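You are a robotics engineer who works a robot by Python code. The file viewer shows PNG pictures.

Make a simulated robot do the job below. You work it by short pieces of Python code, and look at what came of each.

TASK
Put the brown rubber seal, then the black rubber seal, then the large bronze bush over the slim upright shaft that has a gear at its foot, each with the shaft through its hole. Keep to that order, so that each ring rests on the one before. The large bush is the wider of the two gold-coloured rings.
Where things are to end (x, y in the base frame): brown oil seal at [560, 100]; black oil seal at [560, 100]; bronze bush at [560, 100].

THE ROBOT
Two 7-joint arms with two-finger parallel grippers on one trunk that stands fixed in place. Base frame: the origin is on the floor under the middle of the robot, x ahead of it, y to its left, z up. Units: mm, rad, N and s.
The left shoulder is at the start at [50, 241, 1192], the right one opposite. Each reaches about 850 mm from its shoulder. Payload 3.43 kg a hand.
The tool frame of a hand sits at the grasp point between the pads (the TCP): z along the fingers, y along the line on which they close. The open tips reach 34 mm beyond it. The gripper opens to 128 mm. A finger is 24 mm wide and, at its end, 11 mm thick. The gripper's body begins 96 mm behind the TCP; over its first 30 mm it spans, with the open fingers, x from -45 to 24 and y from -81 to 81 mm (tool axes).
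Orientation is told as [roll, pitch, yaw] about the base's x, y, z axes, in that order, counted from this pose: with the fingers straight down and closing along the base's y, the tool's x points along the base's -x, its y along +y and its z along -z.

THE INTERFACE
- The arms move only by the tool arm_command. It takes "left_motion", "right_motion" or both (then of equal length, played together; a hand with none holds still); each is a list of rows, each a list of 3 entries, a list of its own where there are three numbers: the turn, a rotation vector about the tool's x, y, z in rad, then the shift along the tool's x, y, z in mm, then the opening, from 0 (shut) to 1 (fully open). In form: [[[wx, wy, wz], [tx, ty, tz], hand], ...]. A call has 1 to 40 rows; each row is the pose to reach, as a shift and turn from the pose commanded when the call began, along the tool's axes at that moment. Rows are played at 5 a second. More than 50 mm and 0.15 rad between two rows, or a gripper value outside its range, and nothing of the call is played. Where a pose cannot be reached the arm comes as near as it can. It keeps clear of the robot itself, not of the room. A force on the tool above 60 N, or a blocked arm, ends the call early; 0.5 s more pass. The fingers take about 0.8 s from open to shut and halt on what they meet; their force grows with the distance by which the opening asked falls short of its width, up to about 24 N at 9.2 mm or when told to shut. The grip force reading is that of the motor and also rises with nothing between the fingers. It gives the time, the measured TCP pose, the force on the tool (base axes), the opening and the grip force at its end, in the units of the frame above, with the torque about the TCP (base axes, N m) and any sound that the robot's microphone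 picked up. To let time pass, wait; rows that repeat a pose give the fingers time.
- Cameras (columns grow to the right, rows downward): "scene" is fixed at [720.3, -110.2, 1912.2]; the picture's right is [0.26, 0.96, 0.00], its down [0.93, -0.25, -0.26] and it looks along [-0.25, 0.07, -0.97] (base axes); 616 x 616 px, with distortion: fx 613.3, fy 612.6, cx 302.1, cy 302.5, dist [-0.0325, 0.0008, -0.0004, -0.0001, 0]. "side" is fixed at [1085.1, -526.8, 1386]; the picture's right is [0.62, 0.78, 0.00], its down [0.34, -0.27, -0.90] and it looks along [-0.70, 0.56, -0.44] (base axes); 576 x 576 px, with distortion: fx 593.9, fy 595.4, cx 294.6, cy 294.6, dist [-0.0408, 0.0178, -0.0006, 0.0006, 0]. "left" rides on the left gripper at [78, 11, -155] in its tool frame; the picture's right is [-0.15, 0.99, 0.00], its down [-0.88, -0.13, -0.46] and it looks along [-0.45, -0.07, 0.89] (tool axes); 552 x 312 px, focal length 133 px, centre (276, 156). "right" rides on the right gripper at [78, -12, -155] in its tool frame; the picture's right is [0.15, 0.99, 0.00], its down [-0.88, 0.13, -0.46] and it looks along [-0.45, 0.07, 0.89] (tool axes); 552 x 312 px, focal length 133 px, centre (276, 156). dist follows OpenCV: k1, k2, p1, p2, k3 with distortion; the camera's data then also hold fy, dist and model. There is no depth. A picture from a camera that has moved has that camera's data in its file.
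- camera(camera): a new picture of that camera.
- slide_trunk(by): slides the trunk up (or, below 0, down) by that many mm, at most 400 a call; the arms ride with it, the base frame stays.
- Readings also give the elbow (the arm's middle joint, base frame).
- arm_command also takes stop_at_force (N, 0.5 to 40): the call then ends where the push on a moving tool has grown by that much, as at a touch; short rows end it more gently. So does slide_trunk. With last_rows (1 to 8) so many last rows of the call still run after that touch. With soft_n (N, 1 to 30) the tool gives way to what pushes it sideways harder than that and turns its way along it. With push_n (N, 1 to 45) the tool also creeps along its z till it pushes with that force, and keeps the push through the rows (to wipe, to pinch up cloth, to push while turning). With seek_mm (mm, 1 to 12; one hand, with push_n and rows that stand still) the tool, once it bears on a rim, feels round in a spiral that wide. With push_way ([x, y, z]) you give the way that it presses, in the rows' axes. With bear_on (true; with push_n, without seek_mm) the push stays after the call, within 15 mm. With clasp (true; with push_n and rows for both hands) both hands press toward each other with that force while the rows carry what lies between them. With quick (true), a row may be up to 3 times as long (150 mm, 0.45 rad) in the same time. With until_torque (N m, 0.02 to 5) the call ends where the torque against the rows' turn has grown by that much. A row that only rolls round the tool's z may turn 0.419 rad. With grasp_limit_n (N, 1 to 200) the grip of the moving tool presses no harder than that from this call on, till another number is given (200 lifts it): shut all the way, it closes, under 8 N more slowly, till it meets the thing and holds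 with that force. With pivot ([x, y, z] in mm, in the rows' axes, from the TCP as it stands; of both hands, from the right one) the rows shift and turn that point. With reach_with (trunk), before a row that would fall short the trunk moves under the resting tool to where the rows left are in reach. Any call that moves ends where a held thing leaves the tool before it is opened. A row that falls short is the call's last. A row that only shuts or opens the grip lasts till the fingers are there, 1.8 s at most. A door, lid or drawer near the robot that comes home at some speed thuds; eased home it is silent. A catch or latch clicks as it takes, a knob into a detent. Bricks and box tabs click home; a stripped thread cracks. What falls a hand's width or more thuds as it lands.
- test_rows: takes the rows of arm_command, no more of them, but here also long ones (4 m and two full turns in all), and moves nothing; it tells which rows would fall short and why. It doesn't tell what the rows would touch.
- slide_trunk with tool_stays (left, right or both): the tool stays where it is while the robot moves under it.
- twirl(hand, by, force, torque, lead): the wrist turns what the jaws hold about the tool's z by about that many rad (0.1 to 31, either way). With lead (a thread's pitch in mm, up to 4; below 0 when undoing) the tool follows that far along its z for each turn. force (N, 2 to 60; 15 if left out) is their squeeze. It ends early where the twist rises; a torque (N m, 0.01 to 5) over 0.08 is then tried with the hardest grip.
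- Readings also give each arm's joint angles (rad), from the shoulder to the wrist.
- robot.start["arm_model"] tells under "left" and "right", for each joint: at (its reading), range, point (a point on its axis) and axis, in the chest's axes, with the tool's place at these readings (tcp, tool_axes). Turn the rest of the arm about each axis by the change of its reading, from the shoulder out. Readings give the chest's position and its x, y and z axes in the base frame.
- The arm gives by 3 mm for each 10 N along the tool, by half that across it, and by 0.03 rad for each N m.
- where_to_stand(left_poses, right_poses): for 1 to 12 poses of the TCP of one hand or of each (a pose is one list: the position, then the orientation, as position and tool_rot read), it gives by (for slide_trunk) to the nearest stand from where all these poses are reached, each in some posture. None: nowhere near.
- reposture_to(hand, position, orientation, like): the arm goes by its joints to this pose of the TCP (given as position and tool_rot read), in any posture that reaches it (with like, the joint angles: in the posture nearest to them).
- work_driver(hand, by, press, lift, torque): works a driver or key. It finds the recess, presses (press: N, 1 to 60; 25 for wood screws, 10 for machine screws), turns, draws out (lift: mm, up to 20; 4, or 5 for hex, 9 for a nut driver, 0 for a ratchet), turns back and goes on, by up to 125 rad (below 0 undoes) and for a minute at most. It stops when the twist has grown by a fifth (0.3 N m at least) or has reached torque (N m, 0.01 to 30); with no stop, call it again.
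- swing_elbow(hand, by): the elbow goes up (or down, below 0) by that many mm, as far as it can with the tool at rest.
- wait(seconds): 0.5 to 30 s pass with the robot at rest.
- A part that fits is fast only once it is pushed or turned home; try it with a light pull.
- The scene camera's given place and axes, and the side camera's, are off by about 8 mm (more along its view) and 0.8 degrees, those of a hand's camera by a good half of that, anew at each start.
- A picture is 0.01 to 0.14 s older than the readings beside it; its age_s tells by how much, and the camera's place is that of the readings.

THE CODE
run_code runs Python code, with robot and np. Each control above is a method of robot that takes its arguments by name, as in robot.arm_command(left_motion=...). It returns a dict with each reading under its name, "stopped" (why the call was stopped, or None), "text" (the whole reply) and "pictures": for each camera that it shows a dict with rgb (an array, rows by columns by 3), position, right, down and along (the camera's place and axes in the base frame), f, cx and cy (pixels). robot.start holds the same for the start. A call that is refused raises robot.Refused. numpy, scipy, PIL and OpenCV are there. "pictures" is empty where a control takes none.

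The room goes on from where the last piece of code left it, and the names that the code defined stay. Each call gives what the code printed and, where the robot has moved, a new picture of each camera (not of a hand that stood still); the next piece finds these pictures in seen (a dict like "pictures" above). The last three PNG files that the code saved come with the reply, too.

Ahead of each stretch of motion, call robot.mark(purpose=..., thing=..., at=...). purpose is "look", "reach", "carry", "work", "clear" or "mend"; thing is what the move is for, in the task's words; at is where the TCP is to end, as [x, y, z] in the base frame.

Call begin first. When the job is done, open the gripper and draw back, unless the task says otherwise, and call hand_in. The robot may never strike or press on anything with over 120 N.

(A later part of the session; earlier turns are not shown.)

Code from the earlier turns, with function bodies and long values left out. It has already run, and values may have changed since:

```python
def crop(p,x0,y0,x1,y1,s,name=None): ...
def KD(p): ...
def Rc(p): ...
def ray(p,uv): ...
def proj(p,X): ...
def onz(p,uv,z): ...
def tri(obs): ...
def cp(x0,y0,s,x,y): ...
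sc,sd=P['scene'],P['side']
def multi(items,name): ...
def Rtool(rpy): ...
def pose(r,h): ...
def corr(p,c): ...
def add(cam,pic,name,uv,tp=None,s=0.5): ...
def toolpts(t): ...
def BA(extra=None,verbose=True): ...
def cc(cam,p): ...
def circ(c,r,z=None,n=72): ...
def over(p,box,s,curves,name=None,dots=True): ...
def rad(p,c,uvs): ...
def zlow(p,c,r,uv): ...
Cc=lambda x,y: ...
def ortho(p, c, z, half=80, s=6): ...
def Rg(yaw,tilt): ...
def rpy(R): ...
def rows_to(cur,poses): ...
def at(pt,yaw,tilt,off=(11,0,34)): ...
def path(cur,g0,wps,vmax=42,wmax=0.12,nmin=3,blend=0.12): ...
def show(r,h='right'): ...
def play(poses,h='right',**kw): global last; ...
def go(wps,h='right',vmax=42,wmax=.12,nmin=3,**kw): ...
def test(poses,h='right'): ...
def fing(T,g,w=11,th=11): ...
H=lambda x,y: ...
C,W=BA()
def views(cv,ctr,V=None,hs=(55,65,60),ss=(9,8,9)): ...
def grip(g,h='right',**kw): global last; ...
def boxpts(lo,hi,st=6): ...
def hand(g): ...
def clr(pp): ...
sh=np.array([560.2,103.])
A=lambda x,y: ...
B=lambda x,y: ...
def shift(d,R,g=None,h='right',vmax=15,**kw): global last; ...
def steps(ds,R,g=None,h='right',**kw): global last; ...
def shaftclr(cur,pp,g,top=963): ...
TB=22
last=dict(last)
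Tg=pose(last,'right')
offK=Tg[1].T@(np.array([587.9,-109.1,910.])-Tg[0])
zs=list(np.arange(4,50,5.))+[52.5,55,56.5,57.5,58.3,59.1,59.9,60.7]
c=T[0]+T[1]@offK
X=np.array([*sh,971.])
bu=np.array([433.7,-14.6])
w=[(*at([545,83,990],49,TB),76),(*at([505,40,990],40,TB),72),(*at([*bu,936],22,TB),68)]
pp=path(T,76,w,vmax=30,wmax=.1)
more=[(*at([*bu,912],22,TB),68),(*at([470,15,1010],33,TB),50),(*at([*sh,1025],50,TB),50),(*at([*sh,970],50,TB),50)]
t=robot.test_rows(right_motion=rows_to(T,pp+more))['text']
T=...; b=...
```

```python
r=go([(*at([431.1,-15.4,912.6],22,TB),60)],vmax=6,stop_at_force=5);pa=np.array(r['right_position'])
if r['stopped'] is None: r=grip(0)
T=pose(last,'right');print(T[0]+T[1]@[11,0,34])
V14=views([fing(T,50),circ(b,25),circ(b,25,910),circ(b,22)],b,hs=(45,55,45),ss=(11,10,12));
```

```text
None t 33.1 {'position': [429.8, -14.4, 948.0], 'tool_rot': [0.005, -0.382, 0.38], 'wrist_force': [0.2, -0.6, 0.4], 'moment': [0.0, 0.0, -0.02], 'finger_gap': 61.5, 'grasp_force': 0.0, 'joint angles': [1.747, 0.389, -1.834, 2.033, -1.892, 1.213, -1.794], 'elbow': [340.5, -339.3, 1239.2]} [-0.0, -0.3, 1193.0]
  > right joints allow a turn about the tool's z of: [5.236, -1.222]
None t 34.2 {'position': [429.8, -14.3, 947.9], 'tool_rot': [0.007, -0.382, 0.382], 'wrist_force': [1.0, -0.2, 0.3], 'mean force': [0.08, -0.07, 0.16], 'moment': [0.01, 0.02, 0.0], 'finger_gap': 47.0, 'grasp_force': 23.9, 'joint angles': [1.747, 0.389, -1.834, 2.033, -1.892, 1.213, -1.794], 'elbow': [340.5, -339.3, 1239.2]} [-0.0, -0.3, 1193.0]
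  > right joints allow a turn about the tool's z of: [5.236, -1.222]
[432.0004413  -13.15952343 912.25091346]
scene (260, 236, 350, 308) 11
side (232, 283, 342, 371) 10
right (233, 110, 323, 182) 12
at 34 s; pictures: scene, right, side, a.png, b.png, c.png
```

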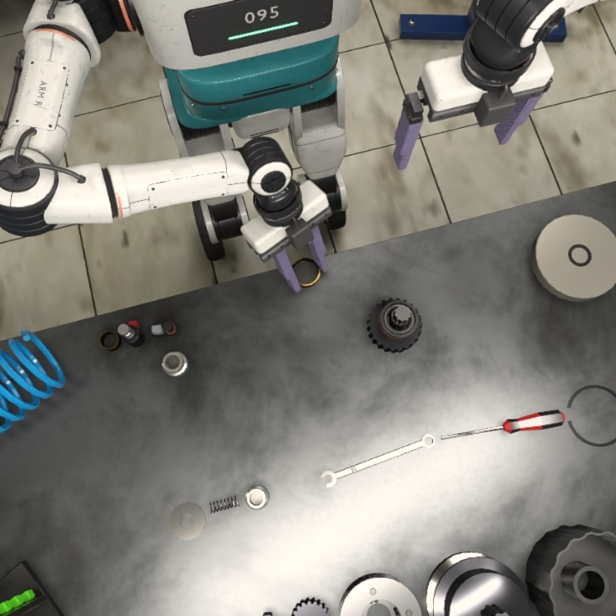

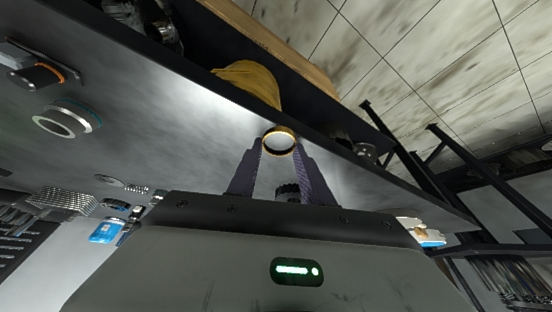

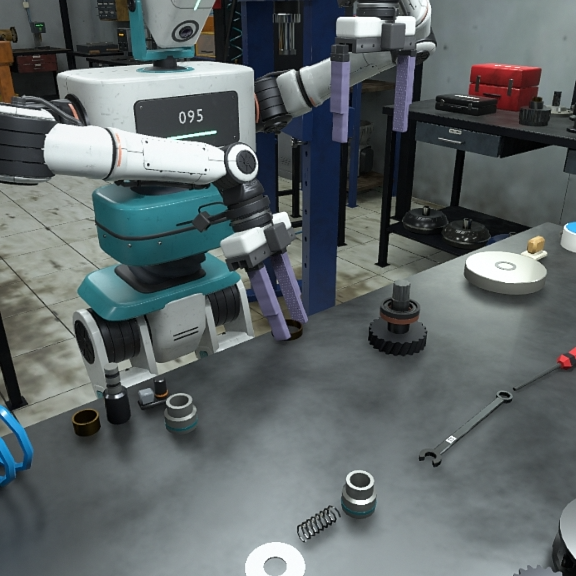

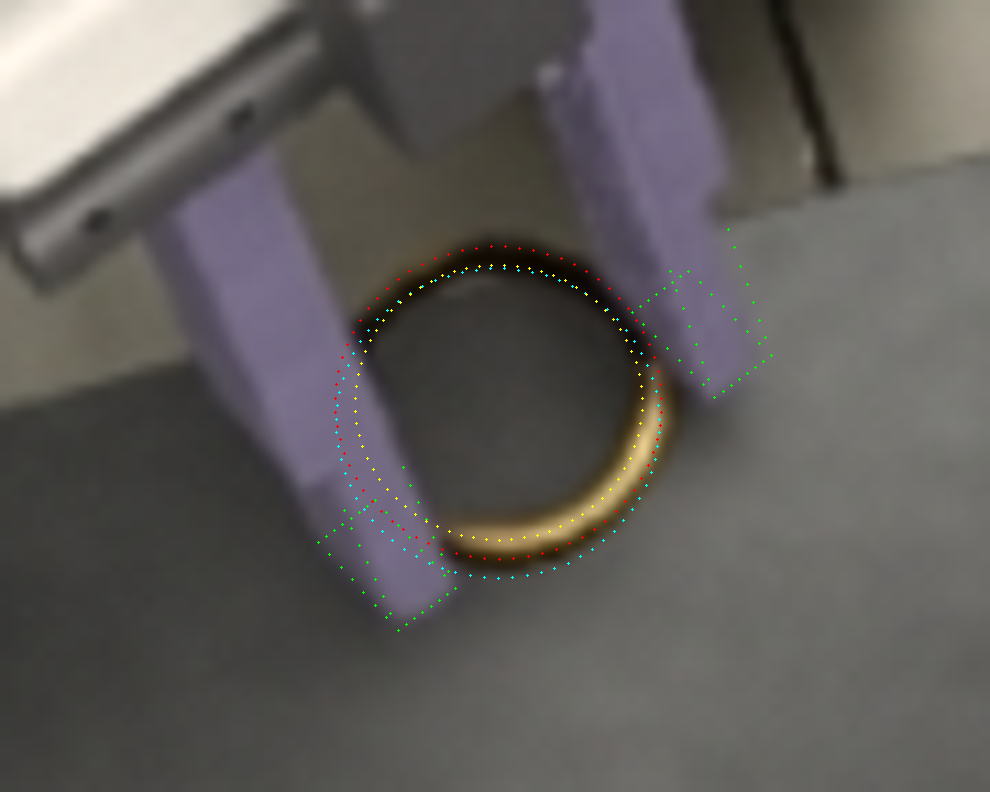

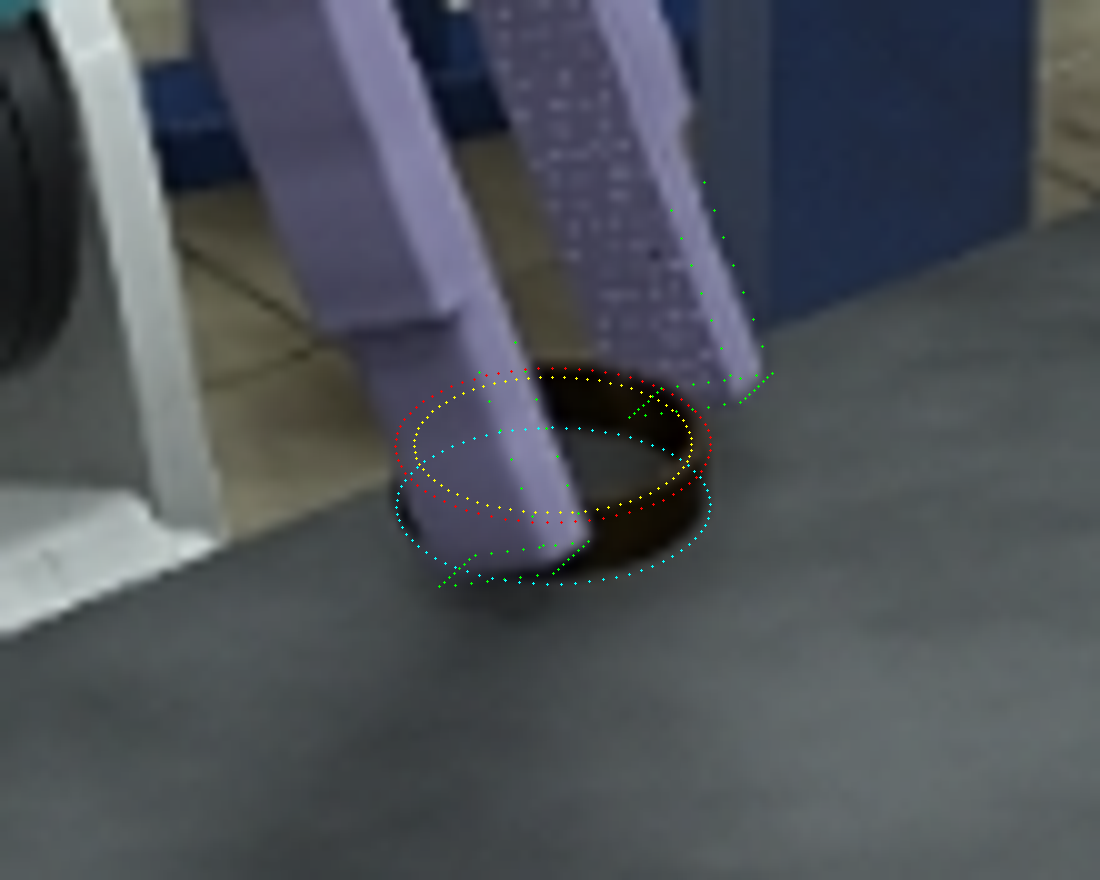

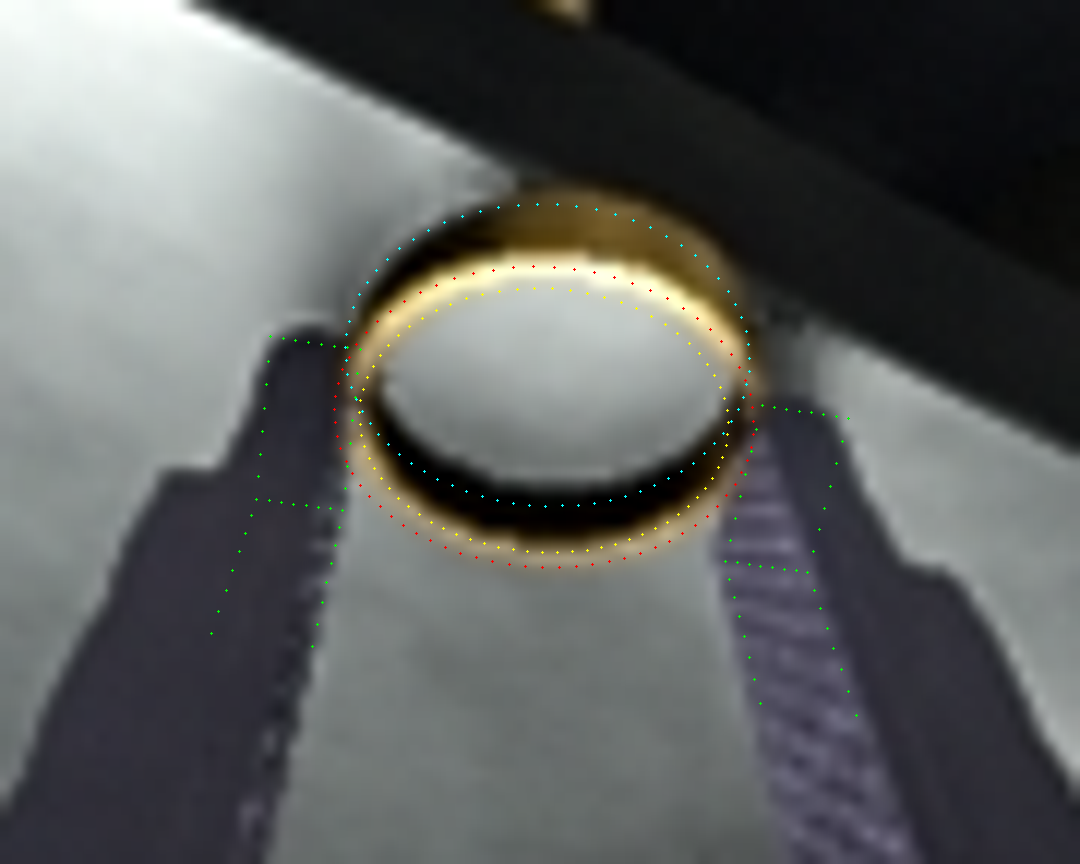

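```python
last=dict(last);last['right_position']=[429.3,-14.9,948.1];last['right_tool_rot']=[.005,-.382,.381]
Tg=pose(last,'right')
offU=Tg[1].T@(np.array([433.1,-13.5,910.])-Tg[0]);print(offU);offU[1]=0
w=[(*at([440,-11,950],24,TB,offU),0),(*at([497,30,1020],39,TB,offU),0),(*at([541,79,1033],48,TB,offU),0),(*at([*sh,1021],50,TB,offU),0)]
pp=path(Tg,0,w,vmax=28,wmax=.1);print(clr(pp),shaftclr(Tg,pp,47,971));print([np.round(p+R@offU) for p,R,g in pp])
t=robot.test_rows(right_motion=rows_to(Tg,pp+[(*at([*sh,968],50,TB,offU),0)]))['text'];print(t)
if t.startswith('every') and min(clr(pp))>25:
    robot.mark(purpose='carry',thing='large bronze bush',at=list(map(float,at([*sh,971],50,TB,offU)[0])))
    play(pp)
    T=pose(last,'right');c=T[0]+T[1]@offU;print(c)
    X=np.array([*sh,1032.])
    V15=views([circ(X,25),circ(X,25,X[2]-11),circ(X,22),circ(W['top'],12.5)],X-[0,0,25],hs=(45,55,45),ss=(11,10,12));
```

```text
[10.4464864  -0.29772741 36.86179974]
[103, 93, 77, 63, 52, 43, 41, 42, 43, 44, 45] [98, 97, 96, 92, 83, 67, 50, 38, 29, 19, 15]
[array([434., -13., 919.]), array([437., -12., 940.]), array([445.,  -9., 963.]), array([459.,   0., 985.]), array([ 476.,   13., 1005.]), array([ 494.,   28., 1019.]), array([ 511.,   44., 1026.]), array([ 529.,   65., 1032.]), array([ 546.,   85., 1032.]), array([ 556.,   98., 1025.]), array([ 560.,  103., 1021.])]
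every row is in reach
None t 36.8 {'position': [556.6, 98.6, 1058.9], 'tool_rot': [0.004, -0.384, 0.871], 'wrist_force': [0.6, -0.1, 0.2], 'moment': [0.03, 0.02, -0.03], 'finger_gap': 47.0, 'grasp_force': 23.8, 'joint angles': [1.775, 0.031, -1.602, 1.155, -1.471, 1.258, -2.873], 'elbow': [355.2, -227.3, 1255.1]} [0.4, -0.4, 1193.1]
  > right joints allow a turn about the tool's z of: [5.934, 0.0]
[ 559.14318904  101.84956148 1020.80939882]
scene (357, 277, 447, 349) 11
side (346, 240, 456, 328) 10
right (234, 98, 324, 170) 12
at 37 s; pictures: scene, right, side, a.png, b.png, c.png
```

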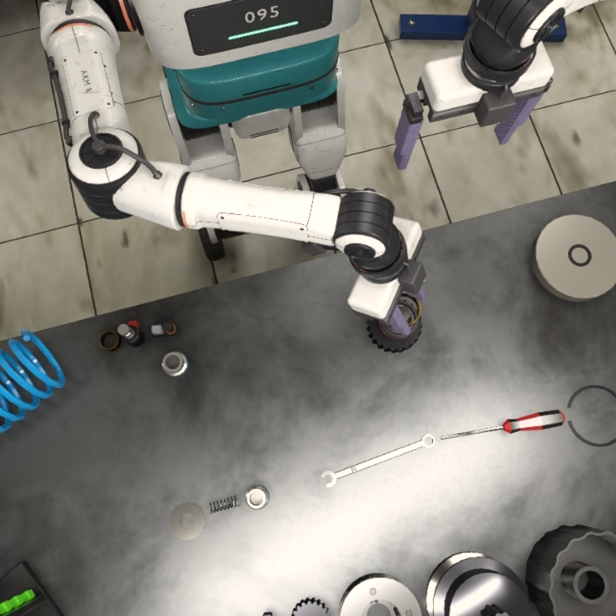

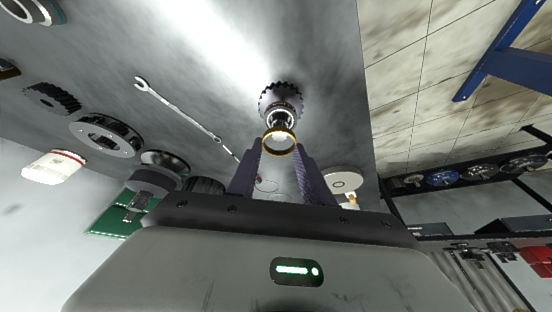

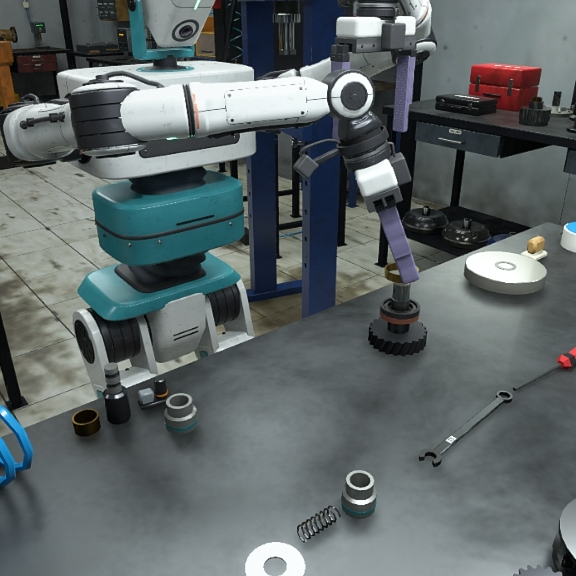

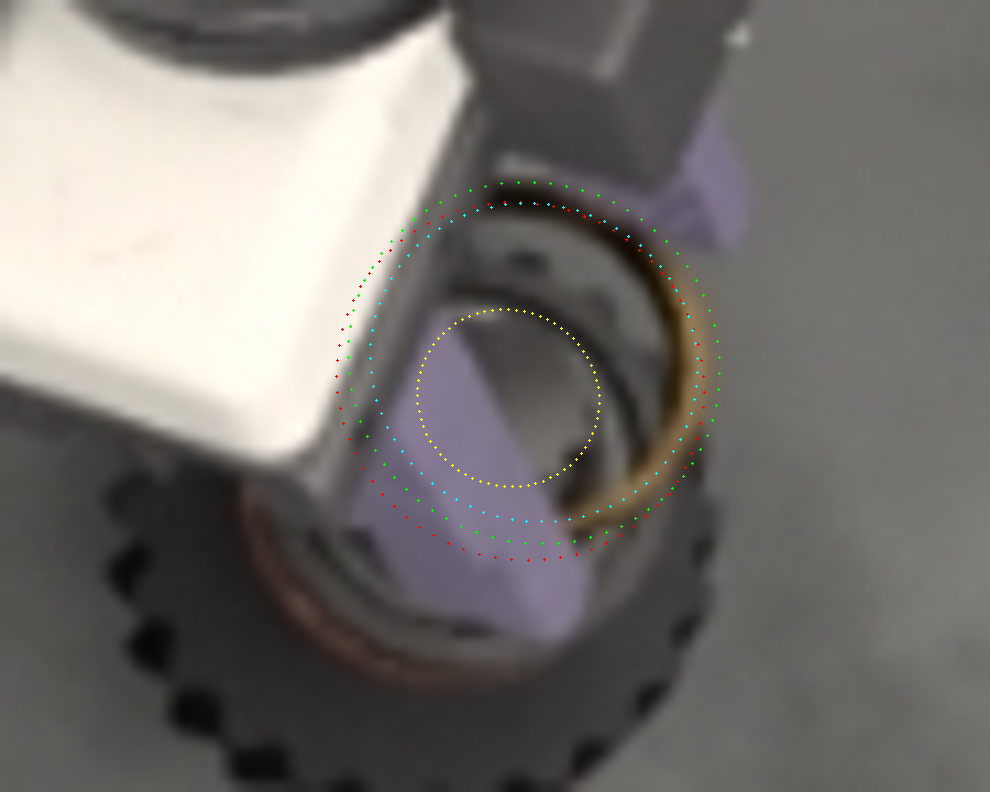

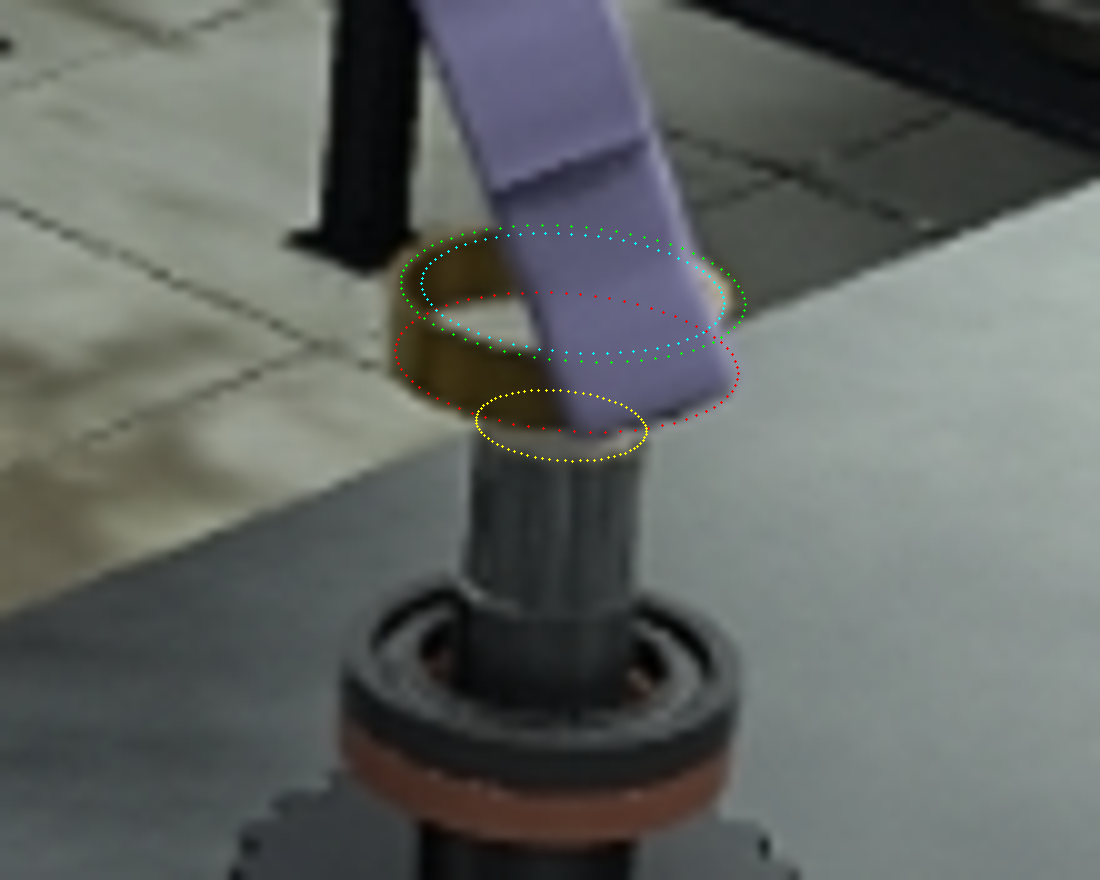

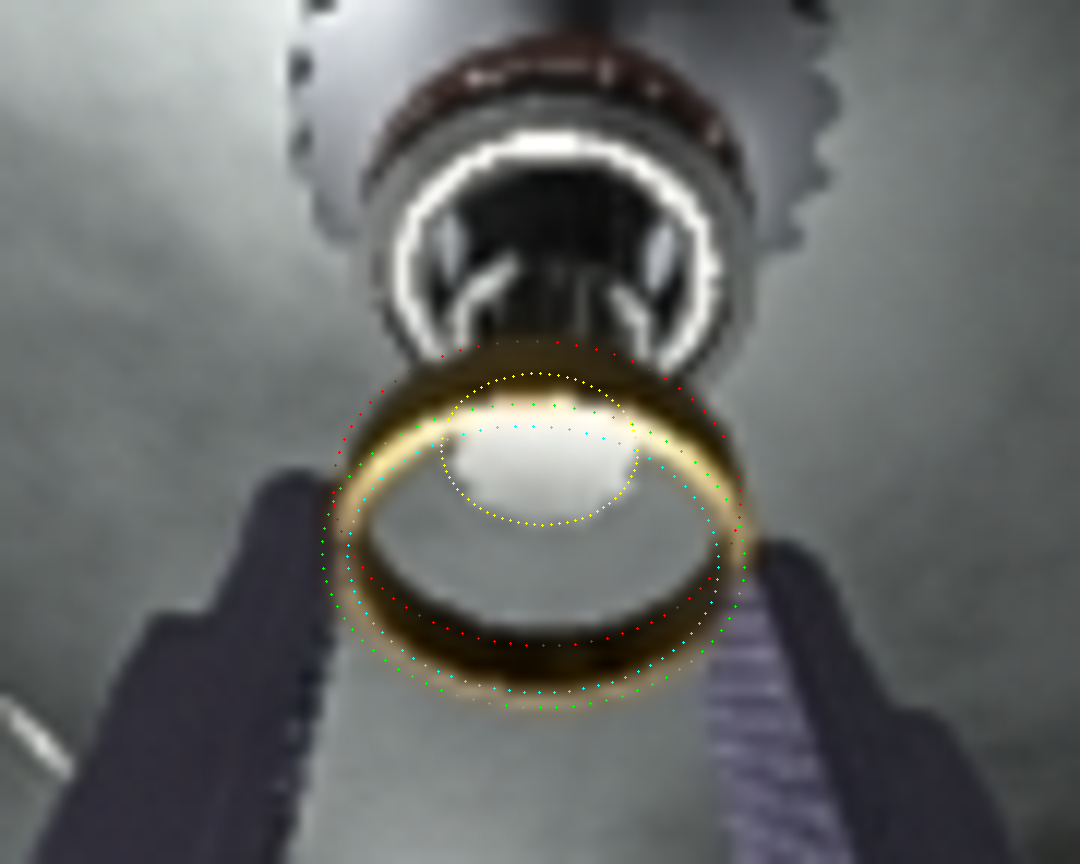

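```python
zs=list(np.arange(4,45,5.))+[47,49,50.2,51.1,52,52.8,53.6,54.4]
r=steps([[.8*min(1,(i+1)/3),1.1*min(1,(i+1)/3),-z] for i,z in enumerate(zs)],Rg(50,TB),stop_at_force=3.5)
T=pose(last,'right');c=T[0]+T[1]@offU;print(c)
X=np.array([*sh,982.])
V16=views([circ(X,25),circ(X,25,971),circ(X,30,971)],X,hs=(45,55,45),ss=(11,10,12));
```

```text
stopped in row 15 (right hand): the force on the tool changed by as much as was asked; the commanded pose now lies on the row's line, as far along as the tool got t 40.3 {'position': [557.9, 100.6, 1009.8], 'tool_rot': [0.002, -0.386, 0.871], 'wrist_force': [0.4, 0.1, 1.0], 'moment': [-0.01, 0.03, 0.03], 'finger_gap': 47.0, 'grasp_force': 24.2, 'joint angles': [1.7, 0.035, -1.649, 1.182, -1.531, 1.18, -2.85], 'elbow': [357.9, -231.1, 1234.1]} [0.2, -0.5, 1193.1]
  > right joints allow a turn about the tool's z of: [5.934, 0.0]
  > stopped in row 15 (right hand): the force on the tool changed by as much as was asked; the commanded pose now lies on the row's line, as far along as the tool got
[560.54869906 103.86041308 971.7175177 ]
scene (355, 281, 445, 353) 11
side (345, 255, 455, 343) 10
right (234, 107, 324, 179) 12
at 40 s; pictures: scene, right, side, a.png, b.png, c.png
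```

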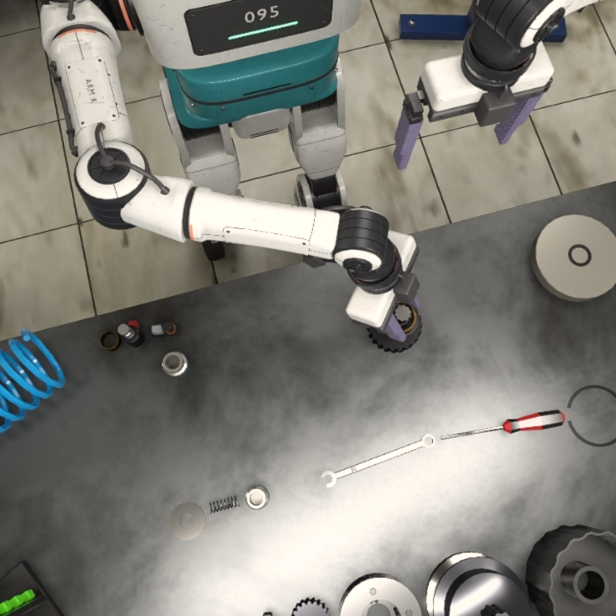

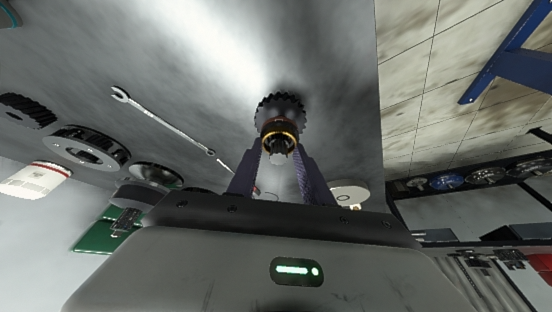

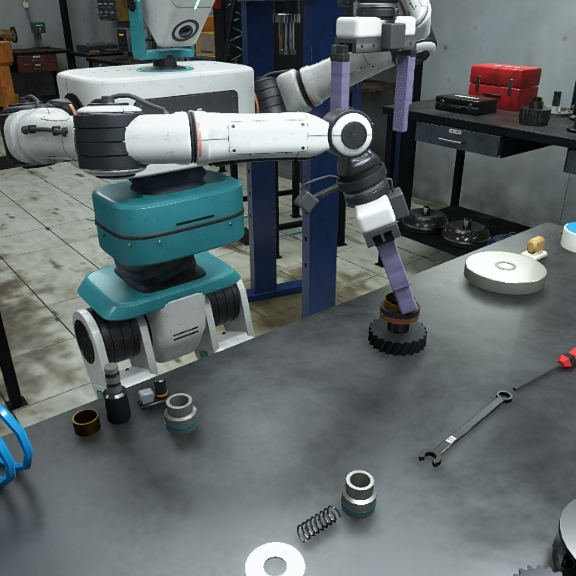

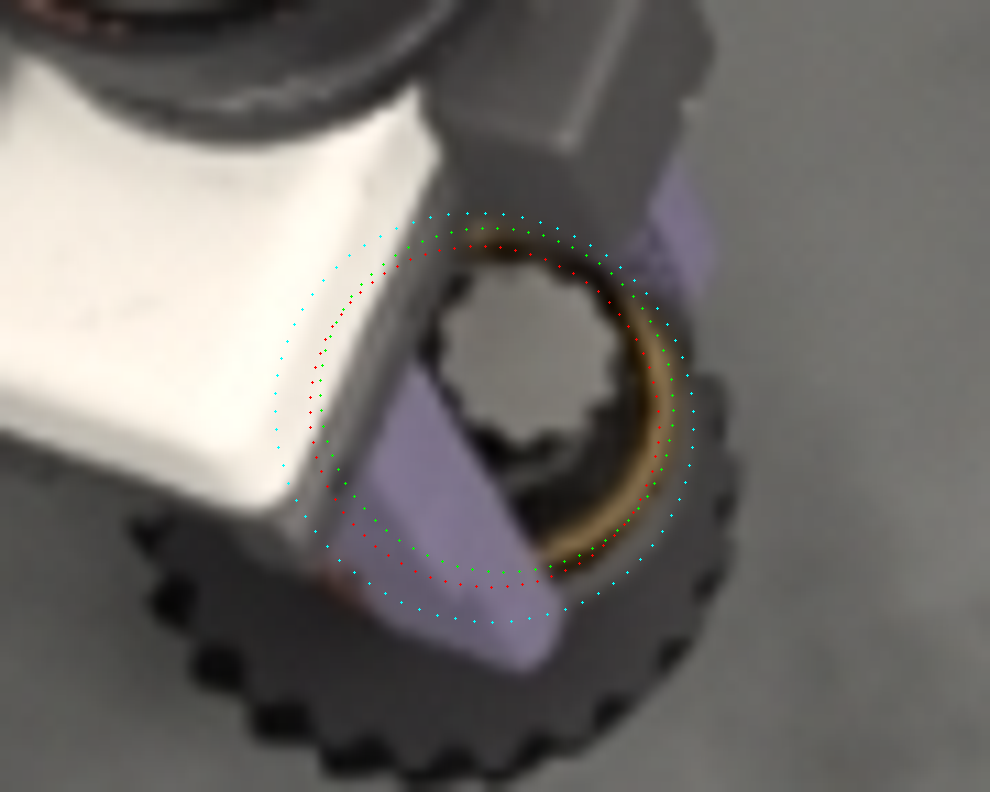

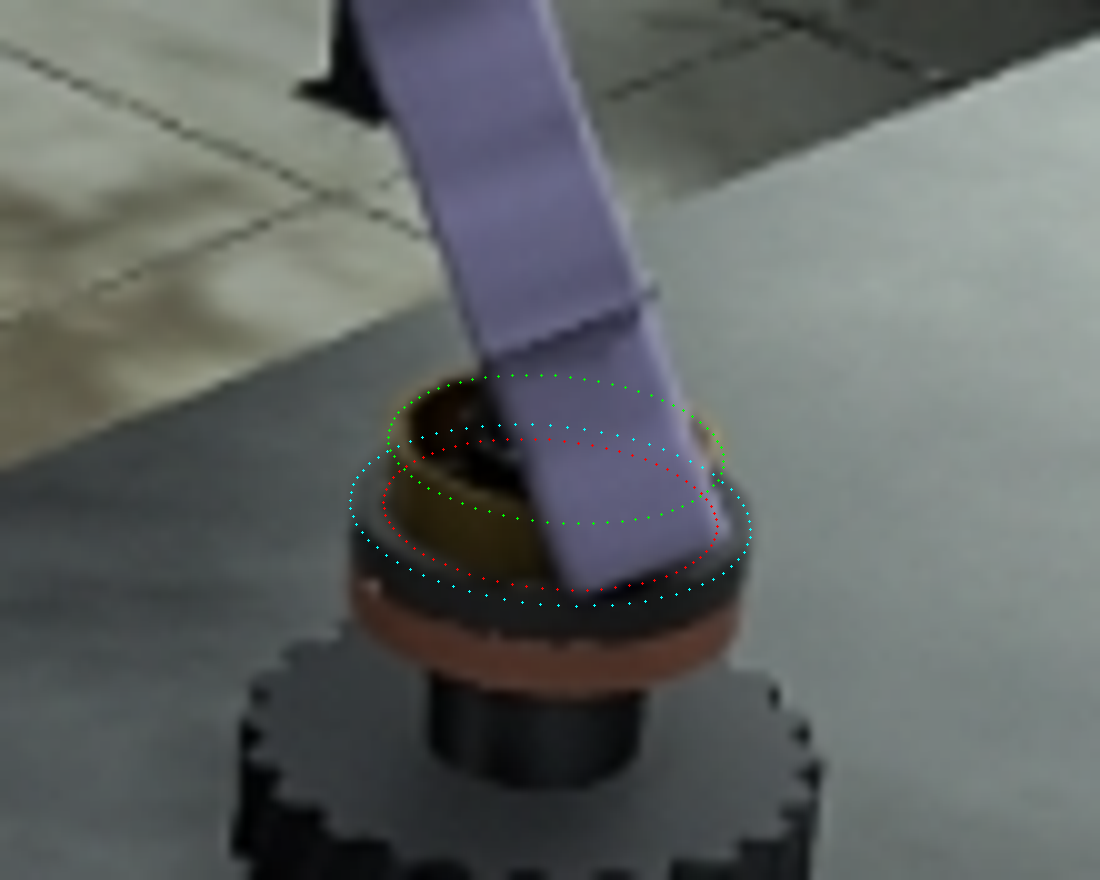

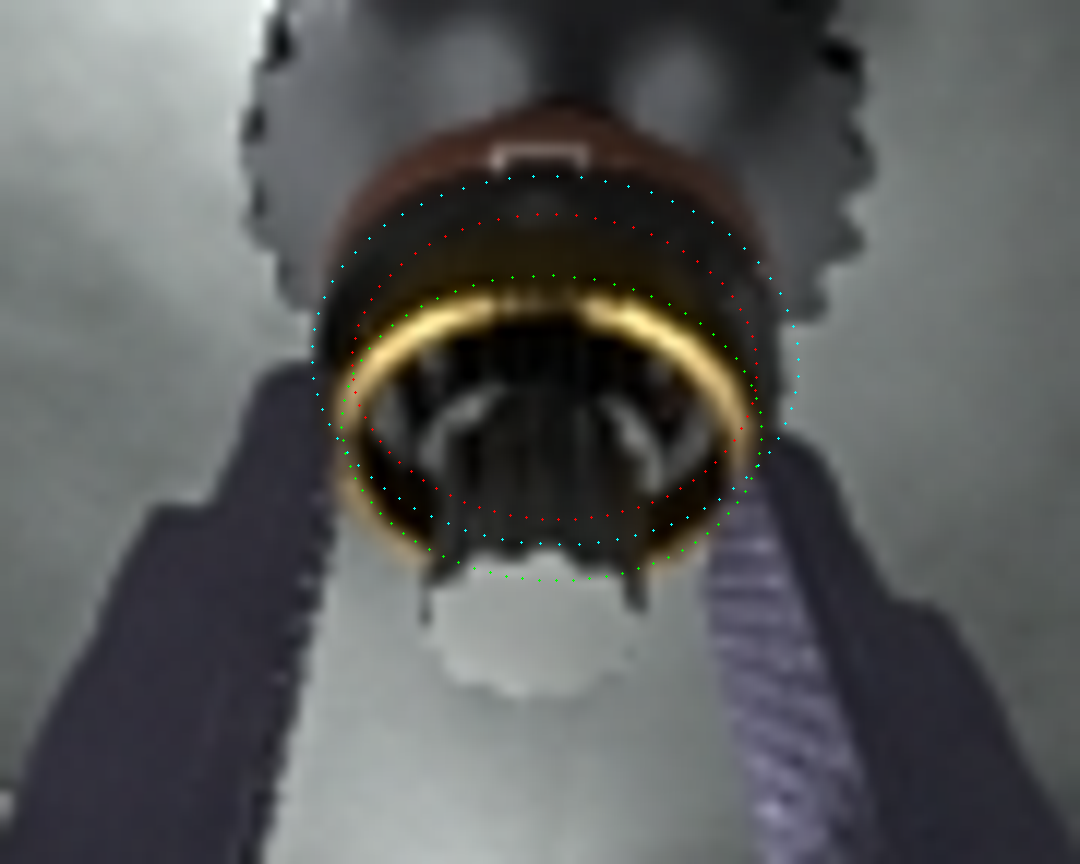

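```python
w=[(*at([548,86,1010],48,TB),84),(*at([528,35,1045],41,TB),110),(*at([505,-50,1065],28,TB),128)]
pp=path(T,76,w,vmax=32,wmax=.1);print(clr(pp),shaftclr(T,pp,76,982))
t=robot.test_rows(right_motion=rows_to(T,pp))['text'];print(t)
if t.startswith('every') and min(shaftclr(T,pp,76,982))>=6 and min(clr(pp))>25:
    robot.mark(purpose='clear',thing='large bronze bush',at=list(map(float,w[-1][0])))
    grip(76);play(pp)
    VE={k:robot.camera(camera=k)['pictures'][k] for k in('scene','side','right')}
    multi([(sd,362,272,434,362,10),(VE['side'],362,272,434,362,10)],'a.png')
    multi([(sc,360,285,430,360,10),(VE['scene'],360,285,430,360,10)],'b.png')
    multi([(sc,160,420,400,550,3),(VE['scene'],160,420,400,550,3)],'c.png')
```

```text
[60, 48, 45, 52, 62, 75, 91, 104, 110] [7, 7, 22, 27, 42, 60, 79, 99, 113]
every row is in reach
None t 41.2 {'position': [557.8, 100.6, 1009.7], 'tool_rot': [0.002, -0.386, 0.871], 'wrist_force': [0.1, -0.2, -0.3], 'mean force': [0.09, -0.12, 0.09], 'moment': [-0.04, 0.0, 0.03], 'finger_gap': 75.8, 'grasp_force': 0.1, 'joint angles': [1.7, 0.035, -1.649, 1.182, -1.531, 1.18, -2.85], 'elbow': [357.9, -231.1, 1234.1]} [0.2, -0.5, 1193.1]
  > right joints allow a turn about the tool's z of: [5.934, 0.0]
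None t 43.4 {'position': [504.5, -52.0, 1100.0], 'tool_rot': [0.004, -0.383, 0.49], 'wrist_force': [0.3, 1.2, -0.7], 'moment': [0.03, 0.0, -0.01], 'finger_gap': 127.6, 'grasp_force': 0.0, 'joint angles': [1.92, 0.499, -1.602, 1.744, -1.51, 1.372, -2.363], 'elbow': [313.8, -371.2, 1288.8]} [0.2, -0.7, 1193.1]
  > right joints allow a turn about the tool's z of: [5.411, -0.524]
at 43 s; pictures: scene, right, side, a.png, b.png, c.png
```

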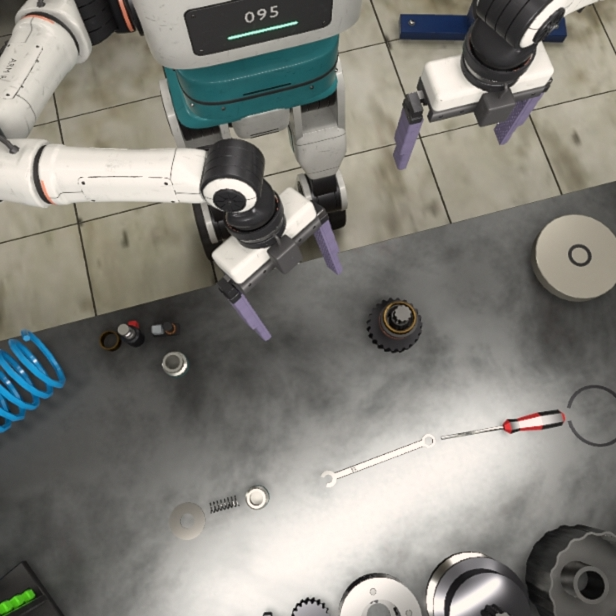

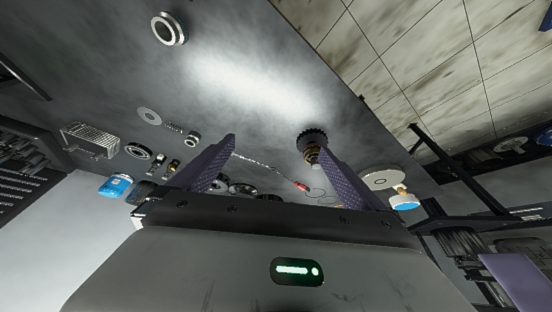

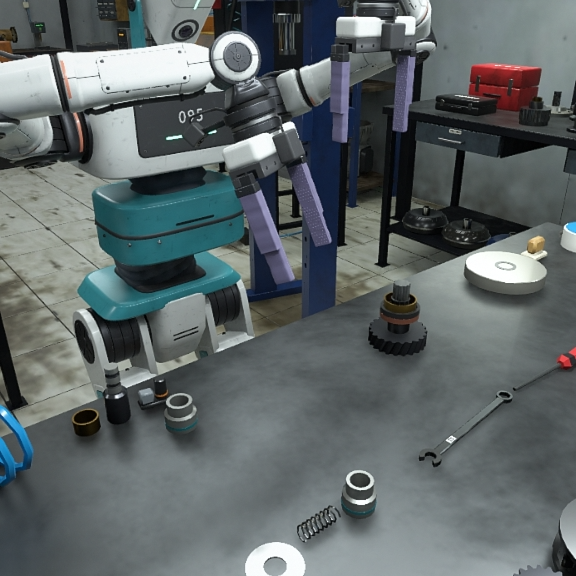

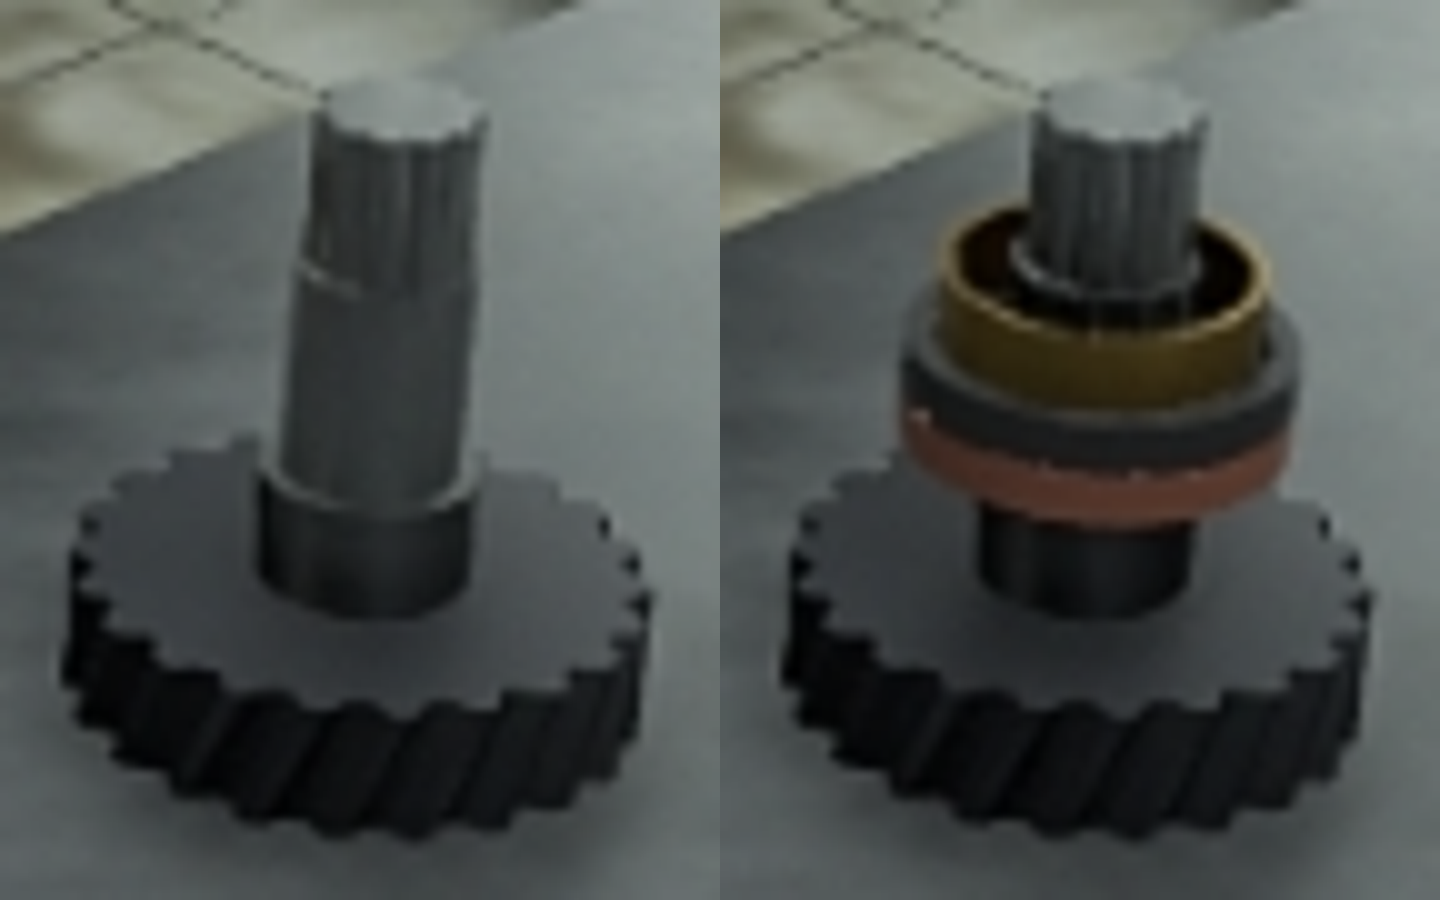

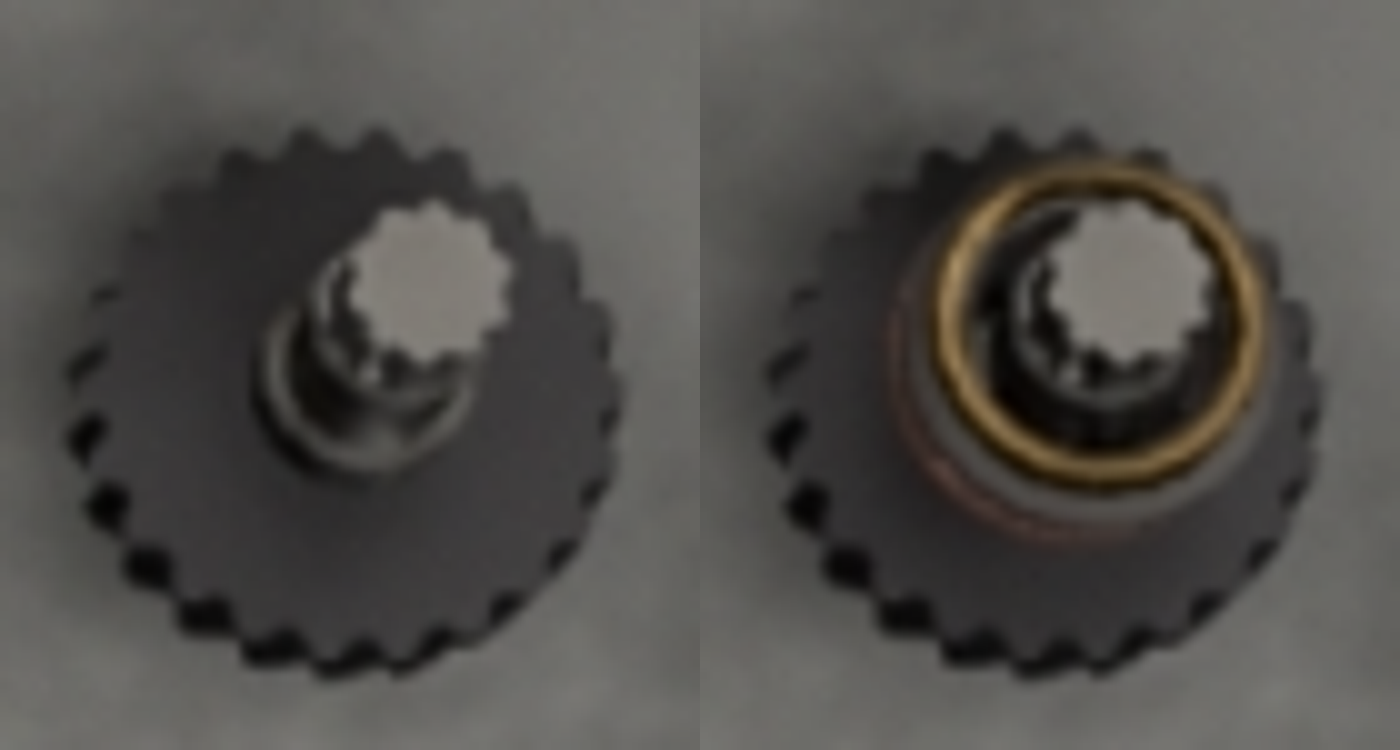

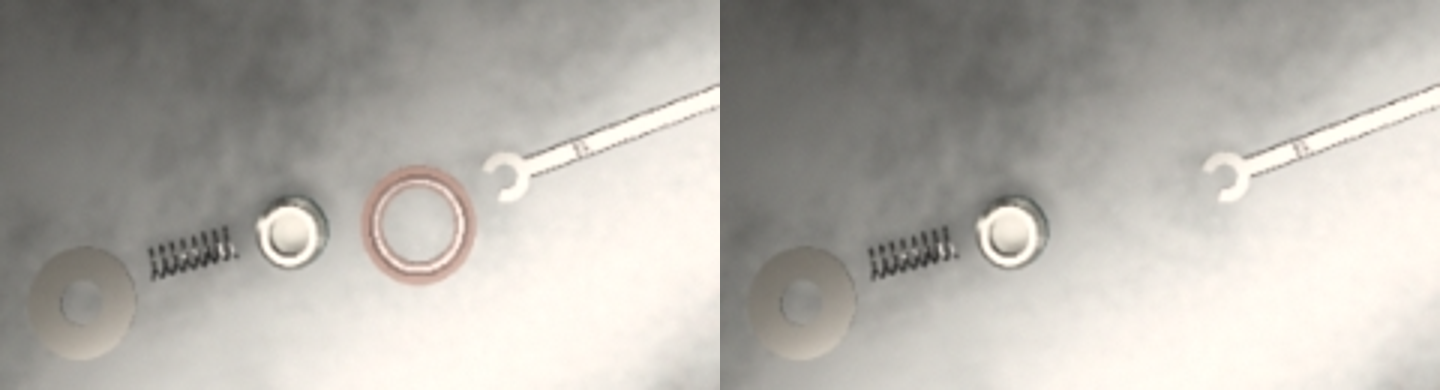

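Request:
hand_in()

```text
Handed in.
```

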